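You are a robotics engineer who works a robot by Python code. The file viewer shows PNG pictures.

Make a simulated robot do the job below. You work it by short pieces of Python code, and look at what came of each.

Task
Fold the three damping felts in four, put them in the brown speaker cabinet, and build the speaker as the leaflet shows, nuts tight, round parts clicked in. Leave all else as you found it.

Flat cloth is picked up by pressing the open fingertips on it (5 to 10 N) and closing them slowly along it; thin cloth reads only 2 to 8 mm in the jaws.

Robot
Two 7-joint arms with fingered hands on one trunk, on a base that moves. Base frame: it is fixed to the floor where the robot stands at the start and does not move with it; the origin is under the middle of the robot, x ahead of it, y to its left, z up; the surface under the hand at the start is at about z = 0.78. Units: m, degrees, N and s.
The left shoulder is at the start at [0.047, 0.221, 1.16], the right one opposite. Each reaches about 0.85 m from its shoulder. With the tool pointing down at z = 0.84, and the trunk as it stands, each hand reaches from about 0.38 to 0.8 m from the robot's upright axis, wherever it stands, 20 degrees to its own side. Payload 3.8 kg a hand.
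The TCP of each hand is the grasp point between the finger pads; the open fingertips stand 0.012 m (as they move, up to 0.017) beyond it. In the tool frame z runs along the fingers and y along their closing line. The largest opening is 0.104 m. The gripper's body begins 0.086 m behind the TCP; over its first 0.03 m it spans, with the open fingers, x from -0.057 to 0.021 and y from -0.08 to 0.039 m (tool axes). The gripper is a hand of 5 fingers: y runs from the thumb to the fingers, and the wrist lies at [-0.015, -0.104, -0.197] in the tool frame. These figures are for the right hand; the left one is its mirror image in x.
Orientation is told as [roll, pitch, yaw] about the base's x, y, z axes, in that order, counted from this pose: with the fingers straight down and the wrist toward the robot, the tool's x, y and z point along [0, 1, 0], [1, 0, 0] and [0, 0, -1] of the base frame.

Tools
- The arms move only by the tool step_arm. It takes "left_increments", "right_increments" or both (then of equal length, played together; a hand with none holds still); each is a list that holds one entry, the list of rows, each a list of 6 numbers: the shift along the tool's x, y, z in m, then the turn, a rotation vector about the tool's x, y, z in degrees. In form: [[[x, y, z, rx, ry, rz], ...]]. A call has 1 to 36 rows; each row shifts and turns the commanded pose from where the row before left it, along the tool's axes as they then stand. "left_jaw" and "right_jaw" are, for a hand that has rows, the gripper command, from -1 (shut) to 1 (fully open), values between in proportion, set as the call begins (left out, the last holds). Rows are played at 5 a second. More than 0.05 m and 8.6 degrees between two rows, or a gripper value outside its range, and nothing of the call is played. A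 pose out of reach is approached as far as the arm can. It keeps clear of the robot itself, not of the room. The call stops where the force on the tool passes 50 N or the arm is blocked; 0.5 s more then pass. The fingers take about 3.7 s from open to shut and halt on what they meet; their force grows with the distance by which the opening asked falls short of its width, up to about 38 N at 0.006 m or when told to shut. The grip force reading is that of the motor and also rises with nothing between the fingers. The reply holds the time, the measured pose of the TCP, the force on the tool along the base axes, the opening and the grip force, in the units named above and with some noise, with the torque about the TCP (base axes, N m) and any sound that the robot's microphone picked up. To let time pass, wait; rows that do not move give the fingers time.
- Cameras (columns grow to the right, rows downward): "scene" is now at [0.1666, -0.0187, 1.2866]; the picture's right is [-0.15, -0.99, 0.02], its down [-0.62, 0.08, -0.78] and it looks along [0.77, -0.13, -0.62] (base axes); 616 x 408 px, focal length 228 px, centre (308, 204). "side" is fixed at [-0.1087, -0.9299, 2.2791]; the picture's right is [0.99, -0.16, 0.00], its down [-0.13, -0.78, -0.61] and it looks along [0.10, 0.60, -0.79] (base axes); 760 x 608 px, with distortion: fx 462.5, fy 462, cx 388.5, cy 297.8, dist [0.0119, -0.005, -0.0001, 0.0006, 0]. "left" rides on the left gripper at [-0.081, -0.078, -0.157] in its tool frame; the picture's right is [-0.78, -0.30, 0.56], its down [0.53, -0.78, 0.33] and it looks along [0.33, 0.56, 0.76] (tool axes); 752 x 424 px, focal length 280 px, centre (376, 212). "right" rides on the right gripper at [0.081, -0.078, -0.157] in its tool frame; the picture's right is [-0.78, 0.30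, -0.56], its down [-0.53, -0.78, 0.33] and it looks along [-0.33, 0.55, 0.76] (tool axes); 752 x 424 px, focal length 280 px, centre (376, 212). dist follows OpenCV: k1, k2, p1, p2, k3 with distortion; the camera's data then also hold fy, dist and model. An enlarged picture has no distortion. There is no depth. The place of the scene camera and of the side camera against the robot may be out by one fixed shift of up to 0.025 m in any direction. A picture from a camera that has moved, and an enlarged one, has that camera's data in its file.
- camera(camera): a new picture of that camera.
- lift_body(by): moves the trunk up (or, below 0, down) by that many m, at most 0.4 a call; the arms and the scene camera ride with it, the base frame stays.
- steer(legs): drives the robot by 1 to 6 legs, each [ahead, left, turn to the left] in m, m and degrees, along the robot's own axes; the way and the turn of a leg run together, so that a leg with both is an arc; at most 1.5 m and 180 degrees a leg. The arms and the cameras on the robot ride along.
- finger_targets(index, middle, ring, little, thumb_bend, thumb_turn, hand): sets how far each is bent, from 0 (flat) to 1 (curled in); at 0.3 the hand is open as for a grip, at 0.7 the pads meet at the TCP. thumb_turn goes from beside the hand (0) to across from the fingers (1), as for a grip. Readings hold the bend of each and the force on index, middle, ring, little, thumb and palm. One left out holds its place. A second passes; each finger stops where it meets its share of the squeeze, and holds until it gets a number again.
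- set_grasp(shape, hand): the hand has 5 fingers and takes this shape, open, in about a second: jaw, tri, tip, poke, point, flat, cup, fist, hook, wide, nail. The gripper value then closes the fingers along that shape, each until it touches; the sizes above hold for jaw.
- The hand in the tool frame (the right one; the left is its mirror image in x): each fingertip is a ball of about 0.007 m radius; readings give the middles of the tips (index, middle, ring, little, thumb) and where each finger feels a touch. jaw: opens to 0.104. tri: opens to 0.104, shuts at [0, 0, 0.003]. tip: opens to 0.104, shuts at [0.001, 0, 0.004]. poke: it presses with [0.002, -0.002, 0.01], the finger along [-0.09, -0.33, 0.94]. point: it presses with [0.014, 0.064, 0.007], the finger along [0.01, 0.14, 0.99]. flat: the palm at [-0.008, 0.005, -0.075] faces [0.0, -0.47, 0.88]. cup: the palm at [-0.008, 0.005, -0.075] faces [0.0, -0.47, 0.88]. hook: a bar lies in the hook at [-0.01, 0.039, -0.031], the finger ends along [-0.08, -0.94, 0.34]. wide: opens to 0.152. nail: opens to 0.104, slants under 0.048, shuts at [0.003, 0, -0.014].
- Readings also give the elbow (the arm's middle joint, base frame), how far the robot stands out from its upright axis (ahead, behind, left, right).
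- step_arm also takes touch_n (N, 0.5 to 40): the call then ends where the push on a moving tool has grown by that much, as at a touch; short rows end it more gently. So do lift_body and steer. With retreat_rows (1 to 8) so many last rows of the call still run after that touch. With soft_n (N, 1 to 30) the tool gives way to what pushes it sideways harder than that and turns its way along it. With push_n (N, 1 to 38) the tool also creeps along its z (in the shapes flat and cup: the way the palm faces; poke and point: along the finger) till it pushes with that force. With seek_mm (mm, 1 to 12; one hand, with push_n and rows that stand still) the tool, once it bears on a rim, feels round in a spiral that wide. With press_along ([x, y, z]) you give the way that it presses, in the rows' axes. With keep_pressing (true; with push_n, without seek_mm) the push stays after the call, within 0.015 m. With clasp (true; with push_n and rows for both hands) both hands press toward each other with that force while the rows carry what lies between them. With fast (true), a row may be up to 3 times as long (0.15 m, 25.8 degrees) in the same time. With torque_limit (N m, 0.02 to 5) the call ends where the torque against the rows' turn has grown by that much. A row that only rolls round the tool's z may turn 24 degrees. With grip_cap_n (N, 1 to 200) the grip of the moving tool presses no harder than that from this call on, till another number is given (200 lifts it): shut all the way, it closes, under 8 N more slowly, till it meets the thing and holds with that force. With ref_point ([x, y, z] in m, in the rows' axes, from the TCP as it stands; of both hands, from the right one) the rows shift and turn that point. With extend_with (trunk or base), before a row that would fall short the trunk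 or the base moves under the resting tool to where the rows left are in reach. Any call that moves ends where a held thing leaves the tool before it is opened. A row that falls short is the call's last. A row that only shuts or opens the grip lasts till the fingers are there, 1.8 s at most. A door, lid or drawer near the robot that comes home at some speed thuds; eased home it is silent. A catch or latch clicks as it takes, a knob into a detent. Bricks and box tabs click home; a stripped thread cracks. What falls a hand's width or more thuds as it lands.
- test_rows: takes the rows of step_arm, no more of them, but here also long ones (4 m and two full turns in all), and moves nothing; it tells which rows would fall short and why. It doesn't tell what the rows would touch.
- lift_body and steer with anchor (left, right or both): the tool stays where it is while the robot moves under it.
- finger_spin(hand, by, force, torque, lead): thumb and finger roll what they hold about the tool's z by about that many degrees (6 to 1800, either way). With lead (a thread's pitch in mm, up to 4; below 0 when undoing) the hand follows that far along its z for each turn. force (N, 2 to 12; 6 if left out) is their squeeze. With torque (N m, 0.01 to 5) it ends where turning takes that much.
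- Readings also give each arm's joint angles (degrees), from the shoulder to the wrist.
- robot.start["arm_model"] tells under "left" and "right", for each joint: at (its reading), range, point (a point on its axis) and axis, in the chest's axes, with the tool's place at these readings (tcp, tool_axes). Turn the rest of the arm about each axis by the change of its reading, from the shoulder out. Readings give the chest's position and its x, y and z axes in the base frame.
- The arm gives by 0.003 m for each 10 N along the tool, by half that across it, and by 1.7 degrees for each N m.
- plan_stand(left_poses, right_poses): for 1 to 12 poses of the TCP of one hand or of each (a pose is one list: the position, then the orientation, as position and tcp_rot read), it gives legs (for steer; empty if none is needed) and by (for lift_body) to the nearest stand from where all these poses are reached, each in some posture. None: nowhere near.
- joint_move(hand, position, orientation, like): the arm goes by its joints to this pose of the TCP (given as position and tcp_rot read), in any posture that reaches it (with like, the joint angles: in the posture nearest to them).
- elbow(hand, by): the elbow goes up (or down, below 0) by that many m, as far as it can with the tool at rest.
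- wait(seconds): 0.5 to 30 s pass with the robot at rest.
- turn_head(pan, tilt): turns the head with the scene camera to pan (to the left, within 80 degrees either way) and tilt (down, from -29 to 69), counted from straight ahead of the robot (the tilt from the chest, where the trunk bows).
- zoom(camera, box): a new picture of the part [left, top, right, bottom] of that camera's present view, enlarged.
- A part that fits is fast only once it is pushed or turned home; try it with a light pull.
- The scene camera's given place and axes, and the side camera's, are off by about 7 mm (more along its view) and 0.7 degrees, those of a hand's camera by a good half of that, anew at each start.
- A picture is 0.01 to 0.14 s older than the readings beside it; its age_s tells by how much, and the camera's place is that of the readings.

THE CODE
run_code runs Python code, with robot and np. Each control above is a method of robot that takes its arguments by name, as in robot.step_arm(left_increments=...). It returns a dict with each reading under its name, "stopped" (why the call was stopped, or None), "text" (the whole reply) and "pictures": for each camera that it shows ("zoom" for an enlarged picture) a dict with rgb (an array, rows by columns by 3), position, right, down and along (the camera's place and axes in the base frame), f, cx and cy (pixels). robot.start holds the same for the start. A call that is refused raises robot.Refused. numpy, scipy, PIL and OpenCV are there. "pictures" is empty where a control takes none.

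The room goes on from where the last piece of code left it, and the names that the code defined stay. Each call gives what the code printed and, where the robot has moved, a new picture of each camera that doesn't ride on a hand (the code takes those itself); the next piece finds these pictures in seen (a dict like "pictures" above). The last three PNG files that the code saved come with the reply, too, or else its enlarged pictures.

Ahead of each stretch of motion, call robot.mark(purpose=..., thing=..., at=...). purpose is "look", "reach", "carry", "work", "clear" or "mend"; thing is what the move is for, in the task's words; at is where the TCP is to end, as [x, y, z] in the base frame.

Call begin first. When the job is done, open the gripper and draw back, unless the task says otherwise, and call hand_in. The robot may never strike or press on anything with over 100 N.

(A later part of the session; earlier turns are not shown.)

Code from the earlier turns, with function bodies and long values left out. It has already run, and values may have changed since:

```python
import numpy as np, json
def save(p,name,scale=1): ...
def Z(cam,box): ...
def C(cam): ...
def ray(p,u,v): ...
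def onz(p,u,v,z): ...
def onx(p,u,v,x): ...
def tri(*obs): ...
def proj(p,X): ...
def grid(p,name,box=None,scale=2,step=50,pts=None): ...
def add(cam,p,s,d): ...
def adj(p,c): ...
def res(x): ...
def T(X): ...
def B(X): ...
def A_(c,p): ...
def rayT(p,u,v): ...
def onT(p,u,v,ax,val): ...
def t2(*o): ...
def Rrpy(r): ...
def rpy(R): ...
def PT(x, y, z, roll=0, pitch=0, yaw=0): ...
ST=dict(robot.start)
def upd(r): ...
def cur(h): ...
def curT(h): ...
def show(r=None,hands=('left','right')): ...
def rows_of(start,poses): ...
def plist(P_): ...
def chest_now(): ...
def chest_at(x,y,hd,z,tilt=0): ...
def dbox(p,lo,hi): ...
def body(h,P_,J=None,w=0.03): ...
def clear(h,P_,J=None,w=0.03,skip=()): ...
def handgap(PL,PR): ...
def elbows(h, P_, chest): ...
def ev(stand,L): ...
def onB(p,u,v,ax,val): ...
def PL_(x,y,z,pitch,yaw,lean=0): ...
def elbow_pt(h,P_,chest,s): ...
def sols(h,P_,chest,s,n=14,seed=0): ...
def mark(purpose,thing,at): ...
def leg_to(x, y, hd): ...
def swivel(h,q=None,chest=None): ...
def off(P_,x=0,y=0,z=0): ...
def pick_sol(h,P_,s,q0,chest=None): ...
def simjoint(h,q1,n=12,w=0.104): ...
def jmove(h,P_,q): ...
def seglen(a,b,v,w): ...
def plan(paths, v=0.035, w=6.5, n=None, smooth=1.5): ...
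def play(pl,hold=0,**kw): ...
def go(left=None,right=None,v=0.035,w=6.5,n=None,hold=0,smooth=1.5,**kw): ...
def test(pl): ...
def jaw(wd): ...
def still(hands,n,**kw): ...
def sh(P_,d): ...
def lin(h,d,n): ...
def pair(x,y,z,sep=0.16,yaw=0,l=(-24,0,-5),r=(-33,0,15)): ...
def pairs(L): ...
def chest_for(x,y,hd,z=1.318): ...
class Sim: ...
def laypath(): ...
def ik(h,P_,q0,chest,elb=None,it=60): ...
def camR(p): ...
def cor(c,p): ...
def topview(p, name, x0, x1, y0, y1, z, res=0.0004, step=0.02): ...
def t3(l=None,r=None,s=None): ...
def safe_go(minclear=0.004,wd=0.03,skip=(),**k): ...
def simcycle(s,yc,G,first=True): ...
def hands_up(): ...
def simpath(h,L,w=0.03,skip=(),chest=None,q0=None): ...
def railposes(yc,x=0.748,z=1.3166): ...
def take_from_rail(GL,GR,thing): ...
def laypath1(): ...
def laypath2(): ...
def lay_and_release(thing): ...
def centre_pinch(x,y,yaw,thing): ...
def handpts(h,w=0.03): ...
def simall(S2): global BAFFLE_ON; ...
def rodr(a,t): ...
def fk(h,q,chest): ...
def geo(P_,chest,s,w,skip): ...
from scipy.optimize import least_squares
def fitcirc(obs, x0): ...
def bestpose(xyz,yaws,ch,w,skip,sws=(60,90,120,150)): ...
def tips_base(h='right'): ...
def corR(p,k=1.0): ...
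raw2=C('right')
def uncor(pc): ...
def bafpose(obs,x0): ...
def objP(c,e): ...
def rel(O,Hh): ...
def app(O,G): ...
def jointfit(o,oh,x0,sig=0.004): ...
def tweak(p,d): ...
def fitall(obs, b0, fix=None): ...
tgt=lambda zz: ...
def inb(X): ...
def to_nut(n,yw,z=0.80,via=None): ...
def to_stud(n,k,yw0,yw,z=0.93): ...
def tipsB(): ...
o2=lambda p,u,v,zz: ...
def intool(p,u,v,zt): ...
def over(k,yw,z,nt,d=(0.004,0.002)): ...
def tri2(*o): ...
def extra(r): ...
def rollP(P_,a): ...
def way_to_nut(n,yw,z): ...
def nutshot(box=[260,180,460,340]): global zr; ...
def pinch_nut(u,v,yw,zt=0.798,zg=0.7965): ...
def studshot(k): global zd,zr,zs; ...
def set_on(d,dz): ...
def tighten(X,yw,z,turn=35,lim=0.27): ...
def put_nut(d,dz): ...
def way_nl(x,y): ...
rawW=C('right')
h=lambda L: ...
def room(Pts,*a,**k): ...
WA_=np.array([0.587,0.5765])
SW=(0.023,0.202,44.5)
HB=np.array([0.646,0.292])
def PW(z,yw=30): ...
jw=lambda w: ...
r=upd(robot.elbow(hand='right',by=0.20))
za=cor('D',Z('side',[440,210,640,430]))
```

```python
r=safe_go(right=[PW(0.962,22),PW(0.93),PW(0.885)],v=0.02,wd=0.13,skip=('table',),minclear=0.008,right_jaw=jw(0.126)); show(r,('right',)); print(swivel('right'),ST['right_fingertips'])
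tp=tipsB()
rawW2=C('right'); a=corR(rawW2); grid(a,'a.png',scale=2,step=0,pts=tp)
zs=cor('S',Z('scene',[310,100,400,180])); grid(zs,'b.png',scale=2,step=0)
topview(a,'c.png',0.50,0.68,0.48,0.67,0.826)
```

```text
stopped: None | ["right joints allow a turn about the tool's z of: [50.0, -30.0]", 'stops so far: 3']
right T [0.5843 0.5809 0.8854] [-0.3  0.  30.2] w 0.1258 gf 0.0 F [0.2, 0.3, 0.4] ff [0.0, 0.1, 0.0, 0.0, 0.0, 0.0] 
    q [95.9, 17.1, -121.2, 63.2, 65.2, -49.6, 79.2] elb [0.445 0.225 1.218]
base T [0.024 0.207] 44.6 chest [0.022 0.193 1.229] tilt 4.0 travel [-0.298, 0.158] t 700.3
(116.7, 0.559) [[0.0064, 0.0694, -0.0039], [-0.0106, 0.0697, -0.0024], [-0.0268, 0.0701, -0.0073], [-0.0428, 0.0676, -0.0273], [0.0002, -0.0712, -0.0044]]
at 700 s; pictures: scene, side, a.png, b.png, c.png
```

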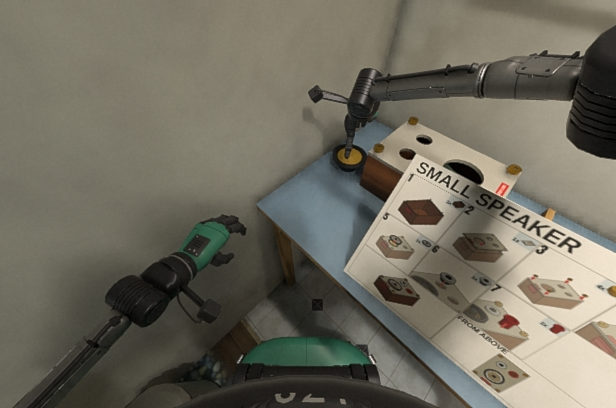

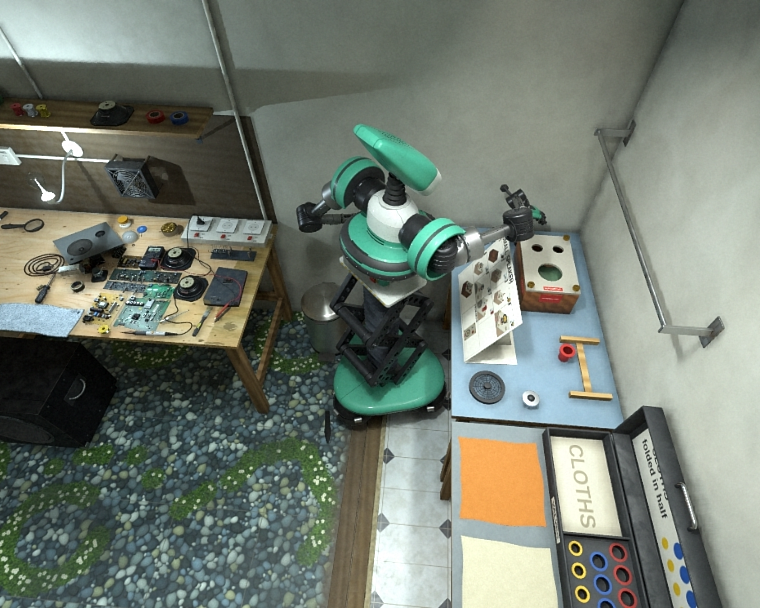

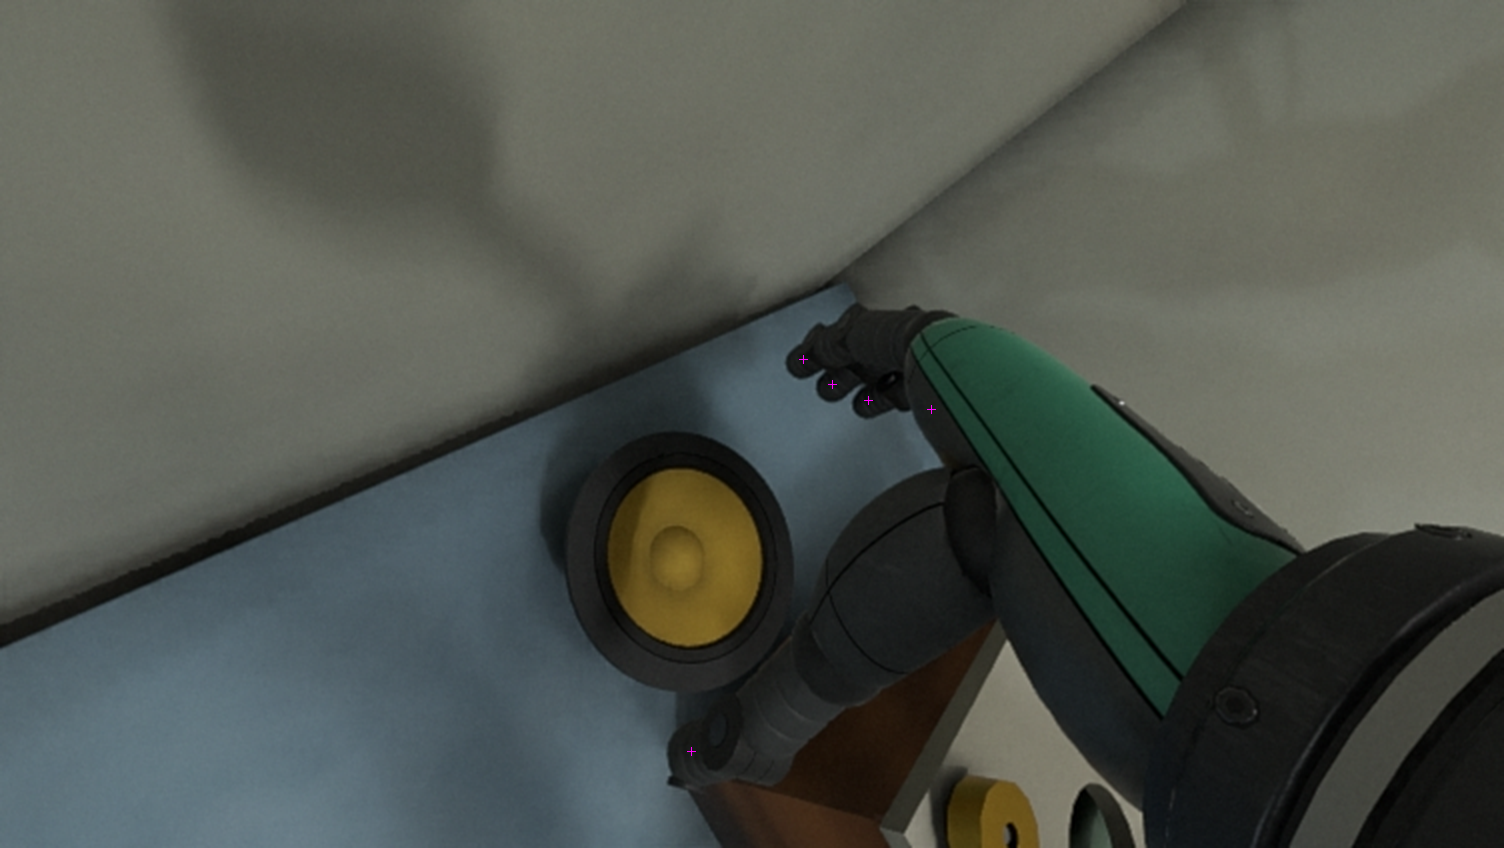

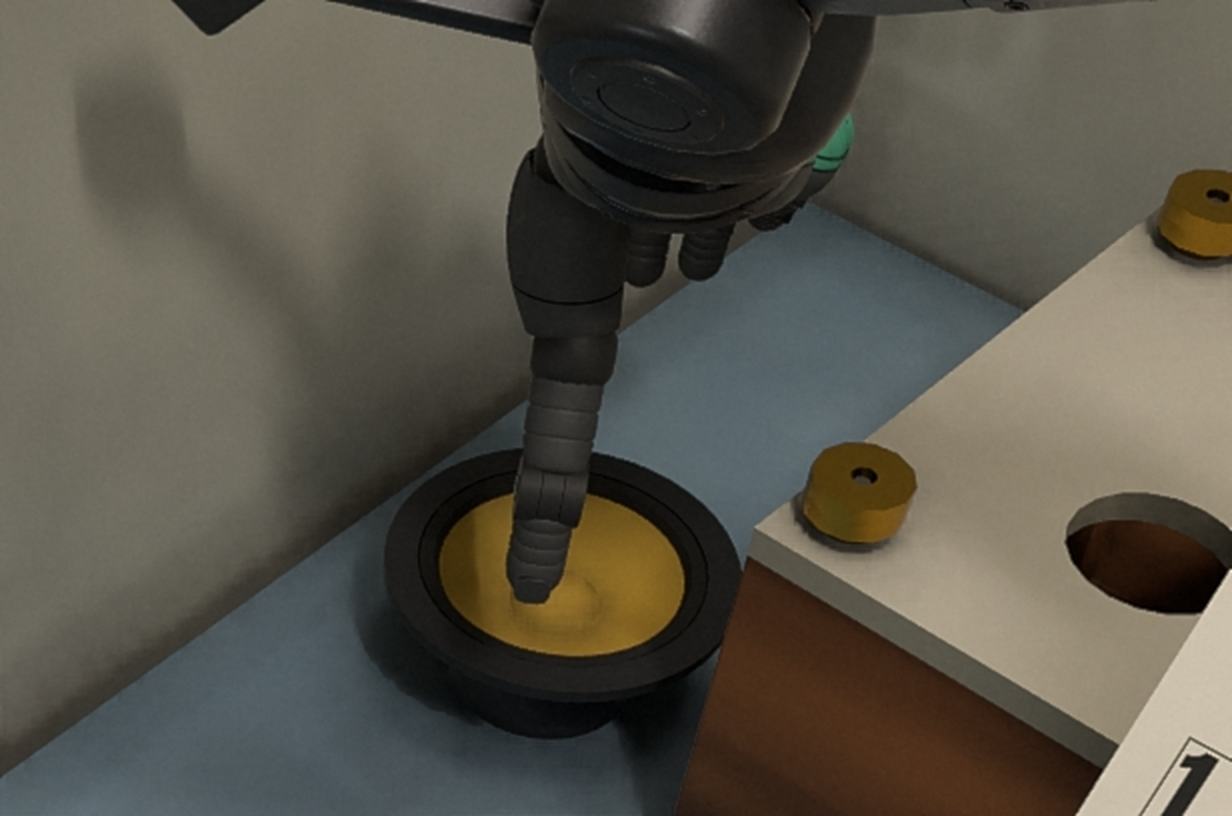

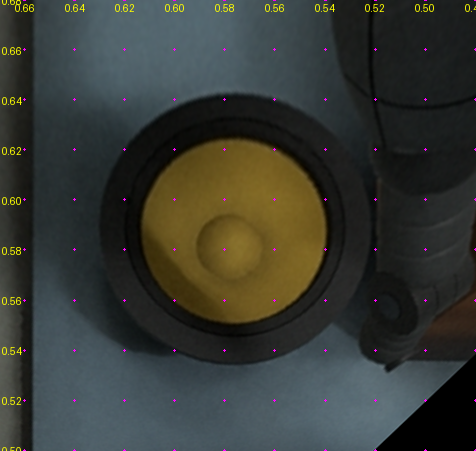

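```python
zA=corR(Z('right',[270,205,410,355])); grid(zA,'a.png',scale=2,step=50)
a0=corR(rawW)
y1=[(415,408),(489,340),(587,420),(512,492),(440,357),(560,362),(440,463),(565,468)]
y2=[(608,548),(680,468),(762,562),(692,647),(630,490),(738,494),(632,615),(742,622)]
print(fitcirc([(a0,h(y1)),(a,h(y2))],[0.587,0.576,0.826,0.036]))
o1=[(369,405),(487,307),(619,422),(505,528)]
o2_=[(567,555),(672,432),(793,566),(680,691)]
print(fitcirc([(a0,h(o1)),(a,h(o2_))],[0.587,0.576,0.826,0.053]))
print('scene',fitcirc([(a,h(y2)),(zs,h([(440,565),(684,580),(570,656),(590,494),(470,515),(660,632)]))],[0.587,0.576,0.826,0.036]))
print('nut nl top: hand',t2((a,1009,835),(zs,864,475)))
with Sim() as s: s.go('down',{'right':[PW(0.824)]},w=0.125,skip=('table','cab','wallL'))
```

```text
(array([0.5875, 0.5768, 0.8271, 0.037 ]), np.float64(0.0005108143376453649))
(array([0.5872, 0.5767, 0.8286, 0.0532]), np.float64(0.0003890772576129885))
scene (array([0.5925, 0.5751, 0.8197, 0.0378]), np.float64(0.0010971517516652146))
nut nl top: hand (array([0.57  , 0.4806, 0.9281]), array([0.0005, 0.0005]))
   down r (0.017, 'leaf', 24) row 3 / 4 err 0.0001 [  88   15 -119   57   59  -46   81] (114.1, 0.574, 0.23)
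at 700 s; pictures: a.png
```

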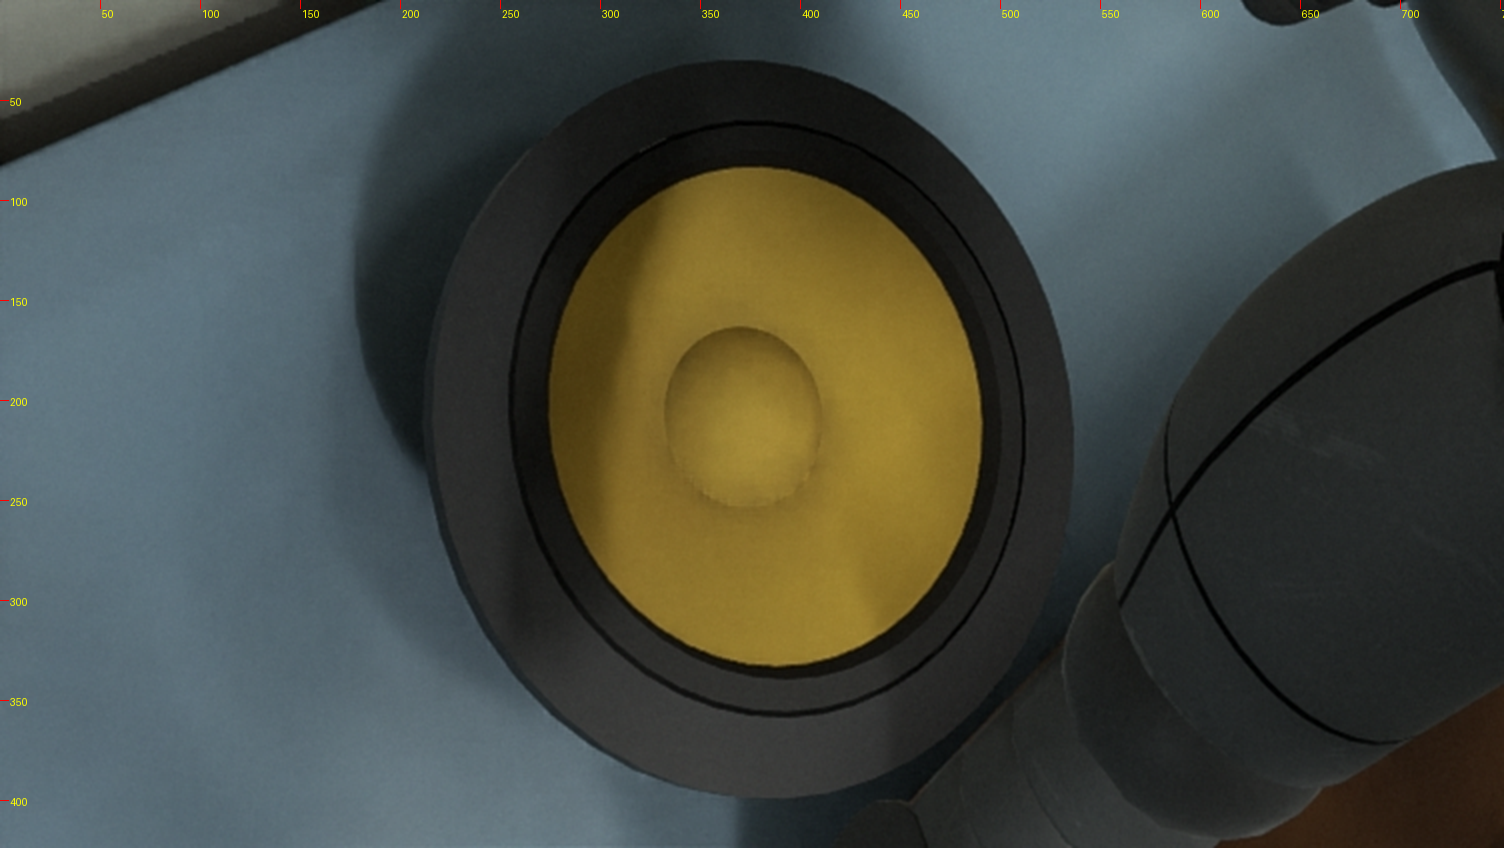

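```python
WA_=np.array([0.5875,0.5765])
r=upd(robot.elbow(hand='right',by=0.035)); print(r['stopped'],swivel('right'),ST['right_joint angles'])
r=safe_go(right=[off(PW(0.86),-0.001,0,0),off(PW(0.8235),-0.001,0,0)],v=0.012,wd=0.126,skip=('table',),minclear=0.012); show(r,('right',)); print(swivel('right'))
r=still(['right'],1,right_jaw=jw(0.07),grip_cap_n=18); show(r,('right',)); print(ST['right_fingertips'],r.get('right_touch'))
rawW3=C('right'); save(rawW3,'a.png',2)
zs=cor('S',Z('scene',[320,125,385,185])); grid(zs,'b.png',scale=1,step=0)
```

```text
None (134.3, 0.56) [103.3, 10.9, -137.8, 62.9, 77.8, -41.3, 83.1]
stopped: None | ["right joints allow a turn about the tool's z of: [40.0, -30.0]", 'stops so far: 3']
right T [0.5853 0.5799 0.8228] [-0.3  0.  30.1] w 0.1258 gf 0.1 F [0.3, 0.3, 0.1] ff [0.0, 0.0, 0.0, 0.0, 0.0, 0.0] 
    q [89.9, 12.1, -126.7, 54.6, 65.3, -42.9, 81.9] elb [0.43  0.244 1.186]
base T [0.024 0.207] 44.6 chest [0.022 0.193 1.229] tilt 4.0 travel [-0.298, 0.158] t 703.1
(121.7, 0.578)
stopped: None | ["right joints allow a turn about the tool's z of: [40.0, -30.0]", 'stops so far: 3']
right T [0.5856 0.5798 0.8253] [-0.2 -0.2 30.1] w 0.0965 gf 18.7 F [-0.8, -2.0, 4.7] ff [13.4, 4.0, 2.0, 0.1, 19.4, 0.0] 
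    q [90.1, 12.2, -126.7, 54.8, 65.2, -42.8, 82.1] elb [0.43  0.243 1.187]
base T [0.024 0.207] 44.6 chest [0.021 0.192 1.229] tilt 3.9 travel [-0.298, 0.158] t 704.4
[[0.0065, 0.0574, 0.0027], [-0.011, 0.0562, 0.004], [-0.0285, 0.0538, 0.0001], [-0.0423, 0.0518, -0.0169], [0.0005, -0.0607, 0.0005]] [[0.0057, 0.0509, -0.0022], [-0.0115, 0.0526, 0.0025], [-0.026, 0.0482, 0.0001], None, [-0.0013, -0.0554, -0.0024]]
at 704 s; pictures: scene, side, a.png, b.png
```

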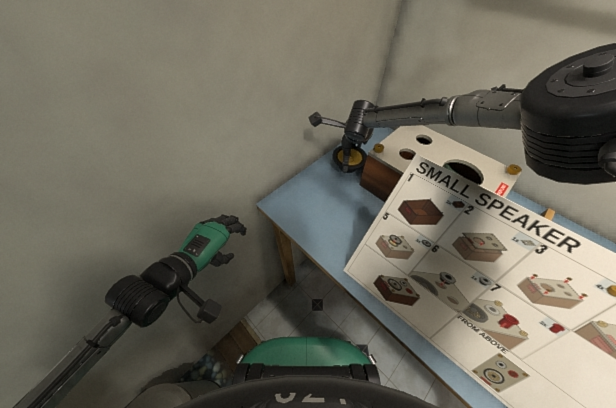

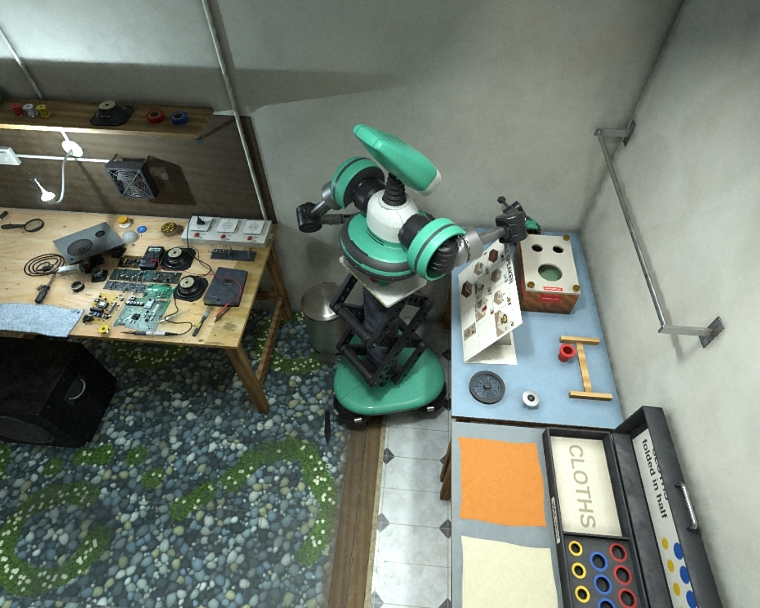

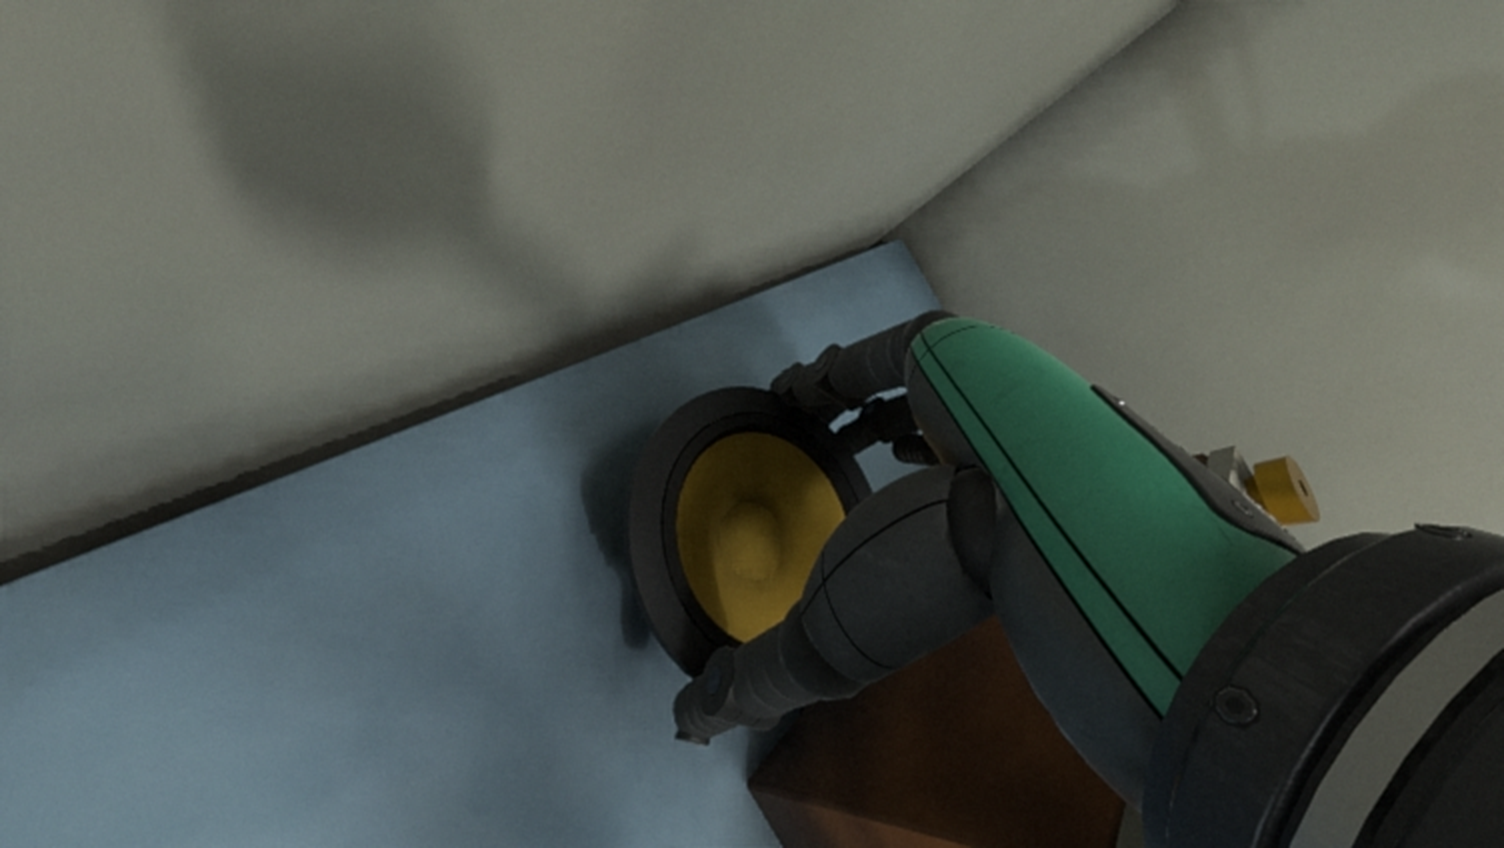

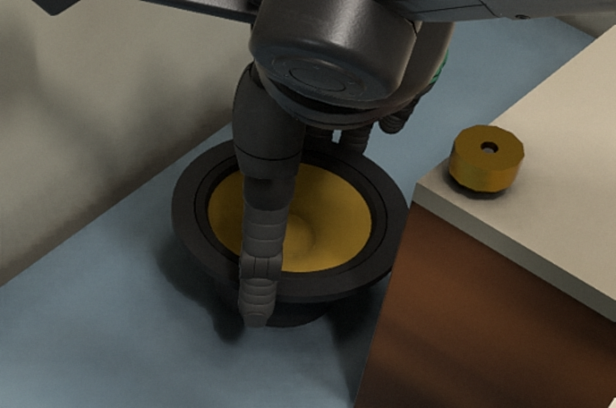

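```python
mark('carry','woofer',B([*HB,0.925]))
Pc=cur('right')
r=safe_go(right=[sh(Pc,[0,0,0.015]),sh(Pc,[0,0,0.07])],v=0.012,wd=0.11,skip=('table',),minclear=0.012); show(r,('right',)); print(swivel('right'),ST['right_fingertips'],r.get('right_touch'))
rawW4=C('right'); save(rawW4,'a.png',1)
zs=cor('S',Z('scene',[320,100,385,160])); grid(zs,'b.png',scale=1,step=0)
```

```text
stopped: stopped in row 5 (right hand): the held thing left the tool; the commanded pose is now the measured one | ["right joints allow a turn about the tool's z of: [40.0, -30.0]", 'stops so far: 3', 'stopped in row 5 (right hand): the held thing left the tool; the commanded pose is now the measured one']
left T [0.1684 0.5813 0.8122] [  0.1 -24.1  22.5] w 0.046 gf 0.1 F [-0.2, 0.6, -0.2] ff [0.0, 0.1, 0.0, 0.0, 0.0, 0.1] 
    q [-31.3, 34.2, -8.3, 126.7, 13.5, -22.9, 9.9] elb [-0.307  0.418  1.008]
right T [0.5857 0.5797 0.8664] [-0.2  0.  30.1] w 0.0646 gf 0.2 F [0.6, 0.0, 0.5] ff [0.0, 0.0, 0.2, 0.0, 0.0, 0.1] 
    q [93.6, 16.3, -121.6, 61.0, 64.1, -48.0, 79.8] elb [0.442 0.228 1.207]
base T [0.024 0.207] 44.6 chest [0.021 0.193 1.229] tilt 4.0 travel [-0.298, 0.159] t 705.8
Traceback (most recent call last):
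  File "code167", line 3, in <module>
    r=safe_go(right=[sh(Pc,[0,0,0.015]),sh(Pc,[0,0,0.07])],v=0.012,wd=0.11,skip=('table',),minclear=0.012); show(r,('right',)); print(swivel('right'),ST['right_fingertips'],r.get('right_touch'))
  File "code52", line 9, in safe_go
    if r['stopped']: show(r);raise Exception('stopped')
                             ^^^^^^^^^^^^^^^^^^^^^^^^^^
Exception: stopped
at 706 s; pictures: scene, side
```

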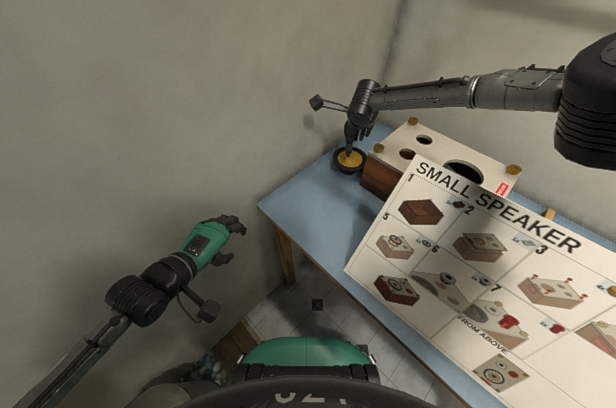

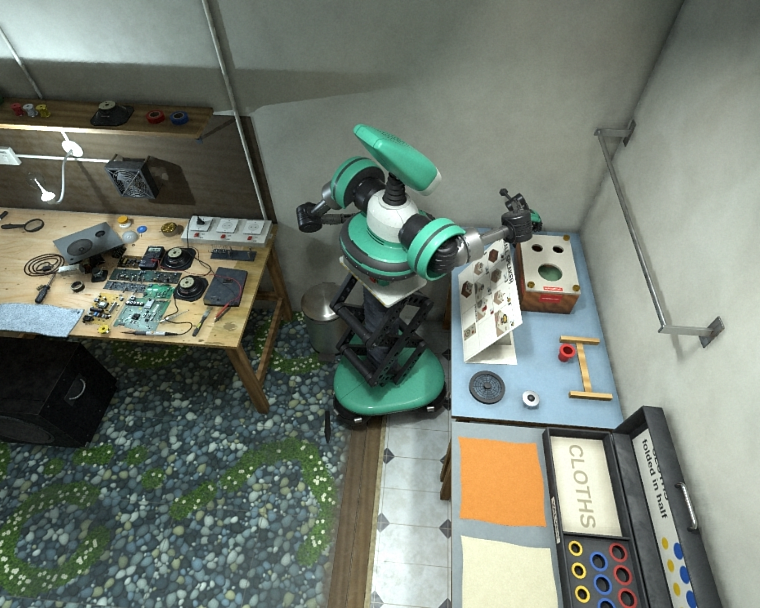

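```python
rawW4=C('right'); save(rawW4,'a.png',2)
zs=cor('S',Z('scene',[320,110,385,185])); grid(zs,'b.png',scale=2,step=0)
print(ST['right_fingertips'],ST['right_bend'])
def tool_plane(p,Pc,u,v,xp):
    o_,d_=ray(p,u/2,v/2); o_=Pc[1].T@(np.array(o_)-Pc[0]); d_=Pc[1].T@np.array(d_); return (o_+d_*(xp-o_[0])/d_[0]).round(4)
def pose_of(p):
    # tool pose from a raw right-camera picture
    Rr=np.array([raw2['right'],raw2['down'],raw2['along']]).T
    Rc=np.array([p['right'],p['down'],p['along']]).T
    Rct=np.array([[-0.78,0.30,-0.56],[-0.53,-0.78,0.33],[-0.33,0.55,0.76]]).T
    return None
Pn=cur('right'); an=corR(rawW4)
# the camera is fixed on the hand, so pixels of earlier pictures can be read with this camera and pose
for nm,L in {'grip .106':[('thumb tip',697,712,0),('thumb IP cap',714,683,0.009),('idx tip',786,386,0.0065),('idx DIP',792,374,0.0135),('idx PIP',826,358,0.0145)],
             'tri .082':[('thumb tip',703,676,0),('thumb IP cap',721,664,0.009),('idx tip',772,405,0.0085),('idx DIP',785,377,0.0155),('idx PIP',826,345,0.0165)],
             'wide .126':[('thumb tip',692,752,0),('thumb IP cap',722,718,0.009)]}.items():
    print(nm,[(n,tool_plane(an,Pn,u,v,xp)) for n,u,v,xp in L])
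im=dict(rawW3); im['rgb']=np.clip((rawW3['rgb']/255.)**0.6*255,0,255).astype(np.uint8); grid(im,'c.png',box=[300,150,500,400],scale=5,step=20)
```

```text
[[0.0055, 0.038, 0.0047], [-0.0115, 0.0384, 0.0042], [-0.0294, 0.0391, 0.0007], [-0.0432, 0.0429, -0.0127], [-0.0003, -0.0385, 0.003]] [0.46, 0.45, 0.45, 0.45, 0.45, 0.99]
grip .106 [('thumb tip', array([ 0.    , -0.0613, -0.0003])), ('thumb IP cap', array([ 0.009 , -0.0564, -0.0207])), ('idx tip', array([0.0065, 0.0588, 0.0026])), ('idx DIP', array([ 0.0135,  0.0513, -0.0131])), ('idx PIP', array([ 0.0145,  0.0457, -0.0351]))]
tri .082 [('thumb tip', array([ 0.    , -0.0515,  0.0032])), ('thumb IP cap', array([ 0.009 , -0.0517, -0.0211])), ('idx tip', array([0.0085, 0.0483, 0.0045])), ('idx DIP', array([ 0.0155,  0.0486, -0.0126])), ('idx PIP', array([ 0.0165,  0.0496, -0.036 ]))]
wide .126 [('thumb tip', array([ 0.    , -0.071 , -0.0046])), ('thumb IP cap', array([ 0.009 , -0.0641, -0.0295]))]
at 706 s; pictures: a.png, b.png, c.png
```

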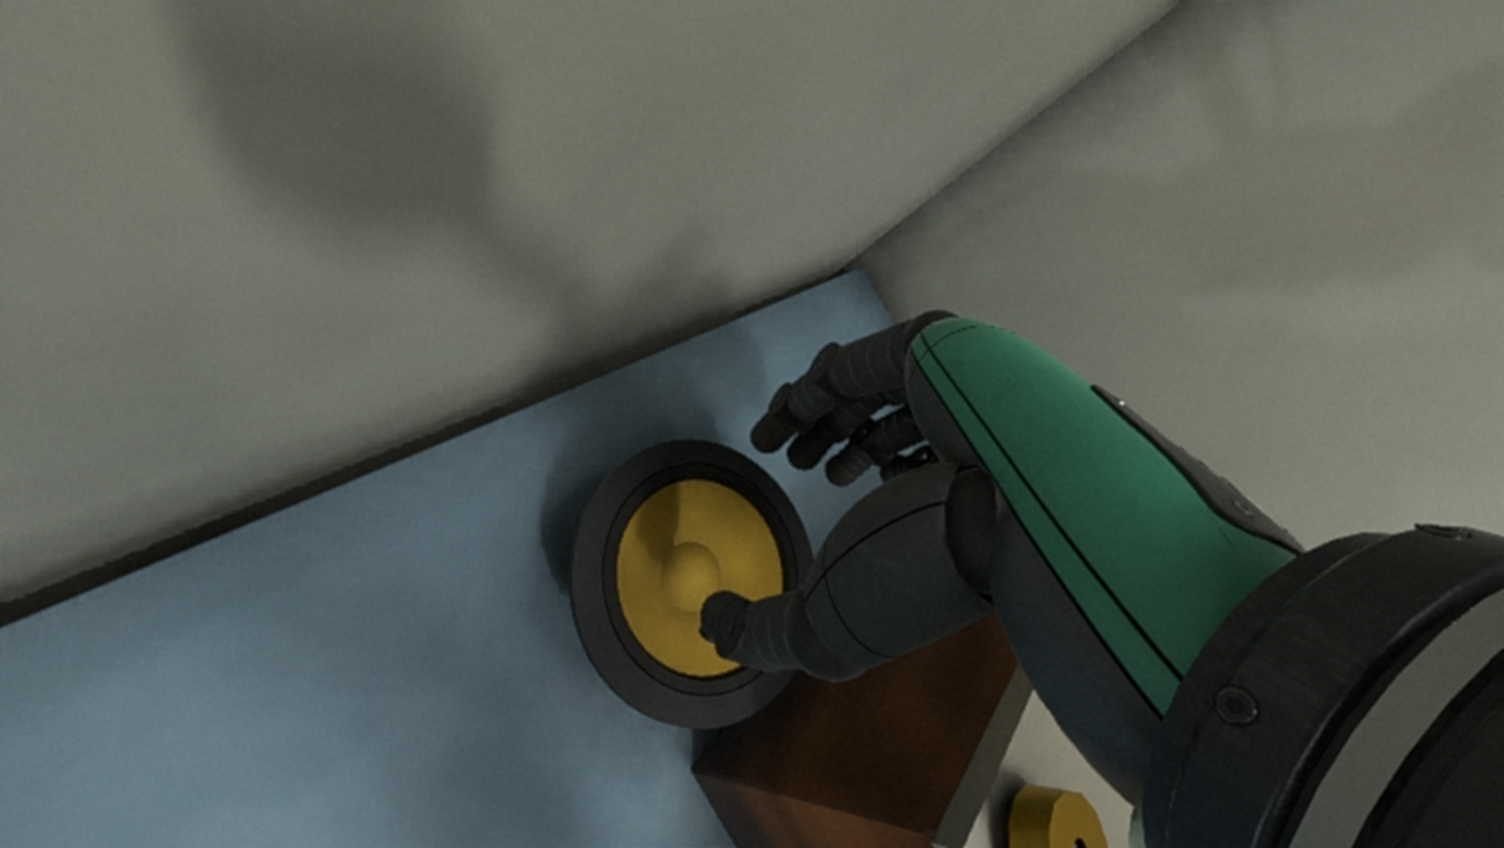

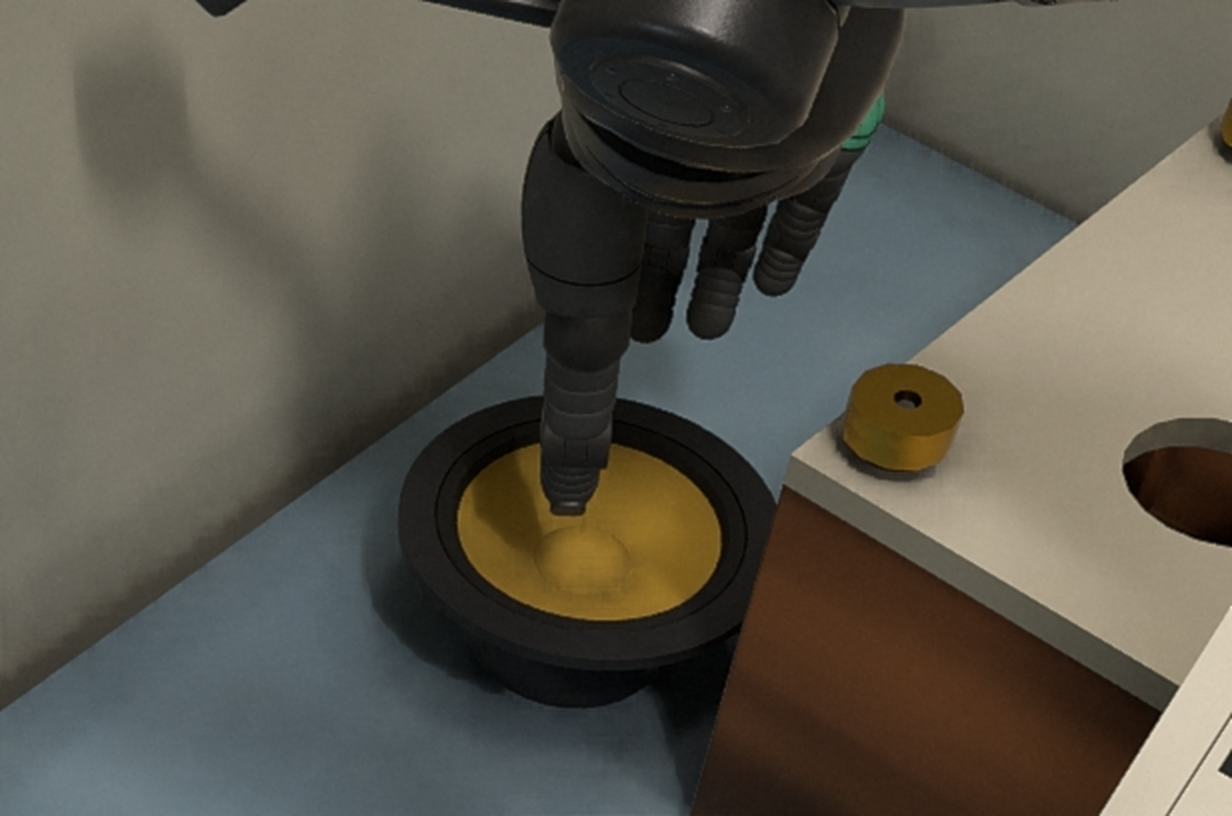

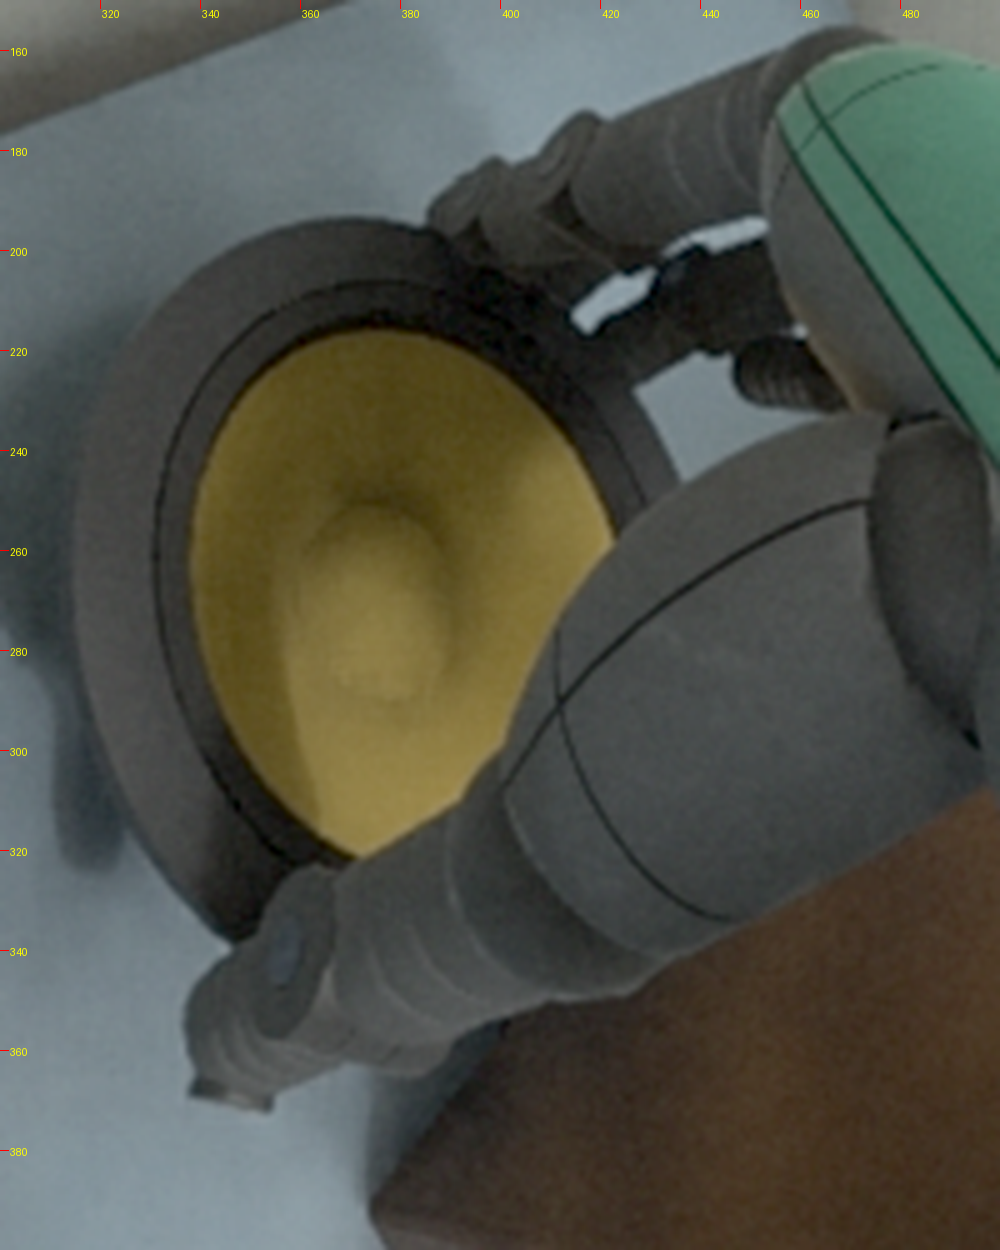

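```python
an=corR(rawW4)
pts=[(616,570),(692,479),(784,578),(705,677),(640,503),(755,505),(642,645)]
for zz in (0.825,0.827):
    Q=np.array([o2(an,u,v,zz) for u,v in pts]); s=least_squares(lambda c: np.hypot(Q[:,0]-c[0],Q[:,1]-c[1])-c[2],[0.58,0.57,0.036]); print(zz,s.x,np.abs(s.fun).max())
WA_=s.x[:2].copy()
print(swivel('right'))
for yw in (24,28,32):
    P_=PW(0.80,yw); print(yw,clear('right',P_,None,0.15,('table','leaf','wallL')),clear('right',P_,None,0.15,('table','leaf','cab')))
for sw in (0,140):
    with Sim() as s:
        if sw: s.elbow('right',sw)
        s.go('down',{'right':[PW(0.80,28)]},w=0.15,skip=('table','cab','wallL'))
print(handpts('right',0.15))
```

```text
0.825 [0.5816 0.5687 0.0376] 0.0004038633447427248
0.827 [0.5805 0.5692 0.0373] 0.00039974862871689637
(116.9, 0.564)
24 (0.012, 'cab', 16) (0.023, 'wallL', 19)
28 (0.008, 'cab', 16) (0.031, 'wallL', 19)
32 (0.004, 'cab', 16) (0.025, 'wallL', 0)
   down r (-0.002, 'leaf', 24) row 3 / 4 err 0.0001 [  85   14 -120   56   57  -46   86] (114.5, 0.575, 0.232)
   elbow by 0.043
   down r (0.019, 'leaf', 24) row 3 / 4 err 0.0001 [  94    7 -142   56   72  -37   93] (137.6, 0.575, 0.26)
[[ 0.008  0.095 -0.03   0.011]
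 [ 0.008  0.052 -0.06   0.012]
 [ 0.008  0.027 -0.09   0.012]
 [-0.012  0.095 -0.03   0.011]
 [-0.012  0.052 -0.06   0.012]
 [-0.012  0.027 -0.09   0.012]
 [-0.03   0.095 -0.03   0.011]
 [-0.03   0.052 -0.06   0.012]
 [-0.03   0.027 -0.09   0.012]
 [-0.046  0.095 -0.03   0.011]
 [-0.046  0.052 -0.06   0.012]
 [-0.046  0.027 -0.09   0.012]
 [ 0.    -0.09  -0.025  0.011]
 [ 0.    -0.08  -0.06   0.014]
 [ 0.    -0.052 -0.095  0.022]
 [-0.018 -0.01  -0.11   0.038]
 [-0.015 -0.06  -0.14   0.043]
 [-0.015 -0.085 -0.172  0.043]
 [-0.015 -0.104 -0.197  0.055]
 [ 0.081 -0.078 -0.165  0.028]]
at 706 s; pictures: none, as the robot has not moved
```

```python
WA_=np.array([0.5812,0.5690])
mark('mend','woofer',PW(0.803,19)[0])
r=go(right=[PW(0.852,19)],n=9,right_jaw=1); show(r,('right',))
r=upd(robot.elbow(hand='right',by=0.06)); print(r['stopped'],swivel('right'),ST['right_joint angles'])
with Sim() as s: s.go('down',{'right':[PW(0.803,19)]},w=0.15,skip=('table','cab','wallL'))
r=go(right=[PW(0.803,19)],v=0.010,touch_n=3); show(r,('right',)); print(swivel('right'),ST['right_fingertips'])
rawW5=C('right'); save(rawW5,'a.png',2)
zs=cor('S',Z('scene',[310,90,440,190])); grid(zs,'b.png',scale=2,step=0)
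zd=cor('D',Z('side',[480,190,560,260])); save(zd,'c.png',1)
```

```text
stopped: None | ["right joints allow a turn about the tool's z of: [40.0, -40.0]", 'stops so far: 3']
right T [0.5793 0.574  0.852 ] [ 0.   0.  19.1] w 0.1512 gf 0.1 F [0.4, 0.3, 0.3] ff [0.0, 0.1, 0.0, 0.1, 0.0, 0.0] 
    q [91.5, 13.5, -121.3, 59.2, 62.1, -54.9, 91.3] elb [0.434 0.24  1.196]
base T [0.024 0.207] 44.6 chest [0.022 0.193 1.229] tilt 4.0 travel [-0.298, 0.159] t 708.0
None (138.5, 0.568) [100.4, 6.0, -141.8, 59.5, 78.7, -45.1, 96.0]
   down r (0.024, 'leaf', 24) row 2 / 3 err 0.0002 [  93    4 -141   53   75  -44   97] (136.4, 0.582, 0.268)
stopped: None | ["right joints allow a turn about the tool's z of: [30.0, -40.0]", 'stops so far: 3']
right T [0.5807 0.5733 0.803 ] [-0.1  0.  19. ] w 0.152 gf 0.1 F [0.2, 0.5, 0.2] ff [0.0, 0.0, 0.1, 0.0, 0.0, 0.1] 
    q [88.2, 7.5, -130.5, 50.6, 67.3, -47.5, 93.2] elb [0.415 0.26  1.176]
base T [0.024 0.207] 44.6 chest [0.022 0.193 1.229] tilt 4.0 travel [-0.298, 0.159] t 711.6
(125.3, 0.586) [[0.0068, 0.0834, -0.0146], [-0.0116, 0.0832, -0.013], [-0.0285, 0.0844, -0.0173], [-0.0456, 0.0775, -0.0371], [-0.0001, -0.0831, -0.0156]]
at 712 s; pictures: scene, side, a.png, b.png, c.png
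```

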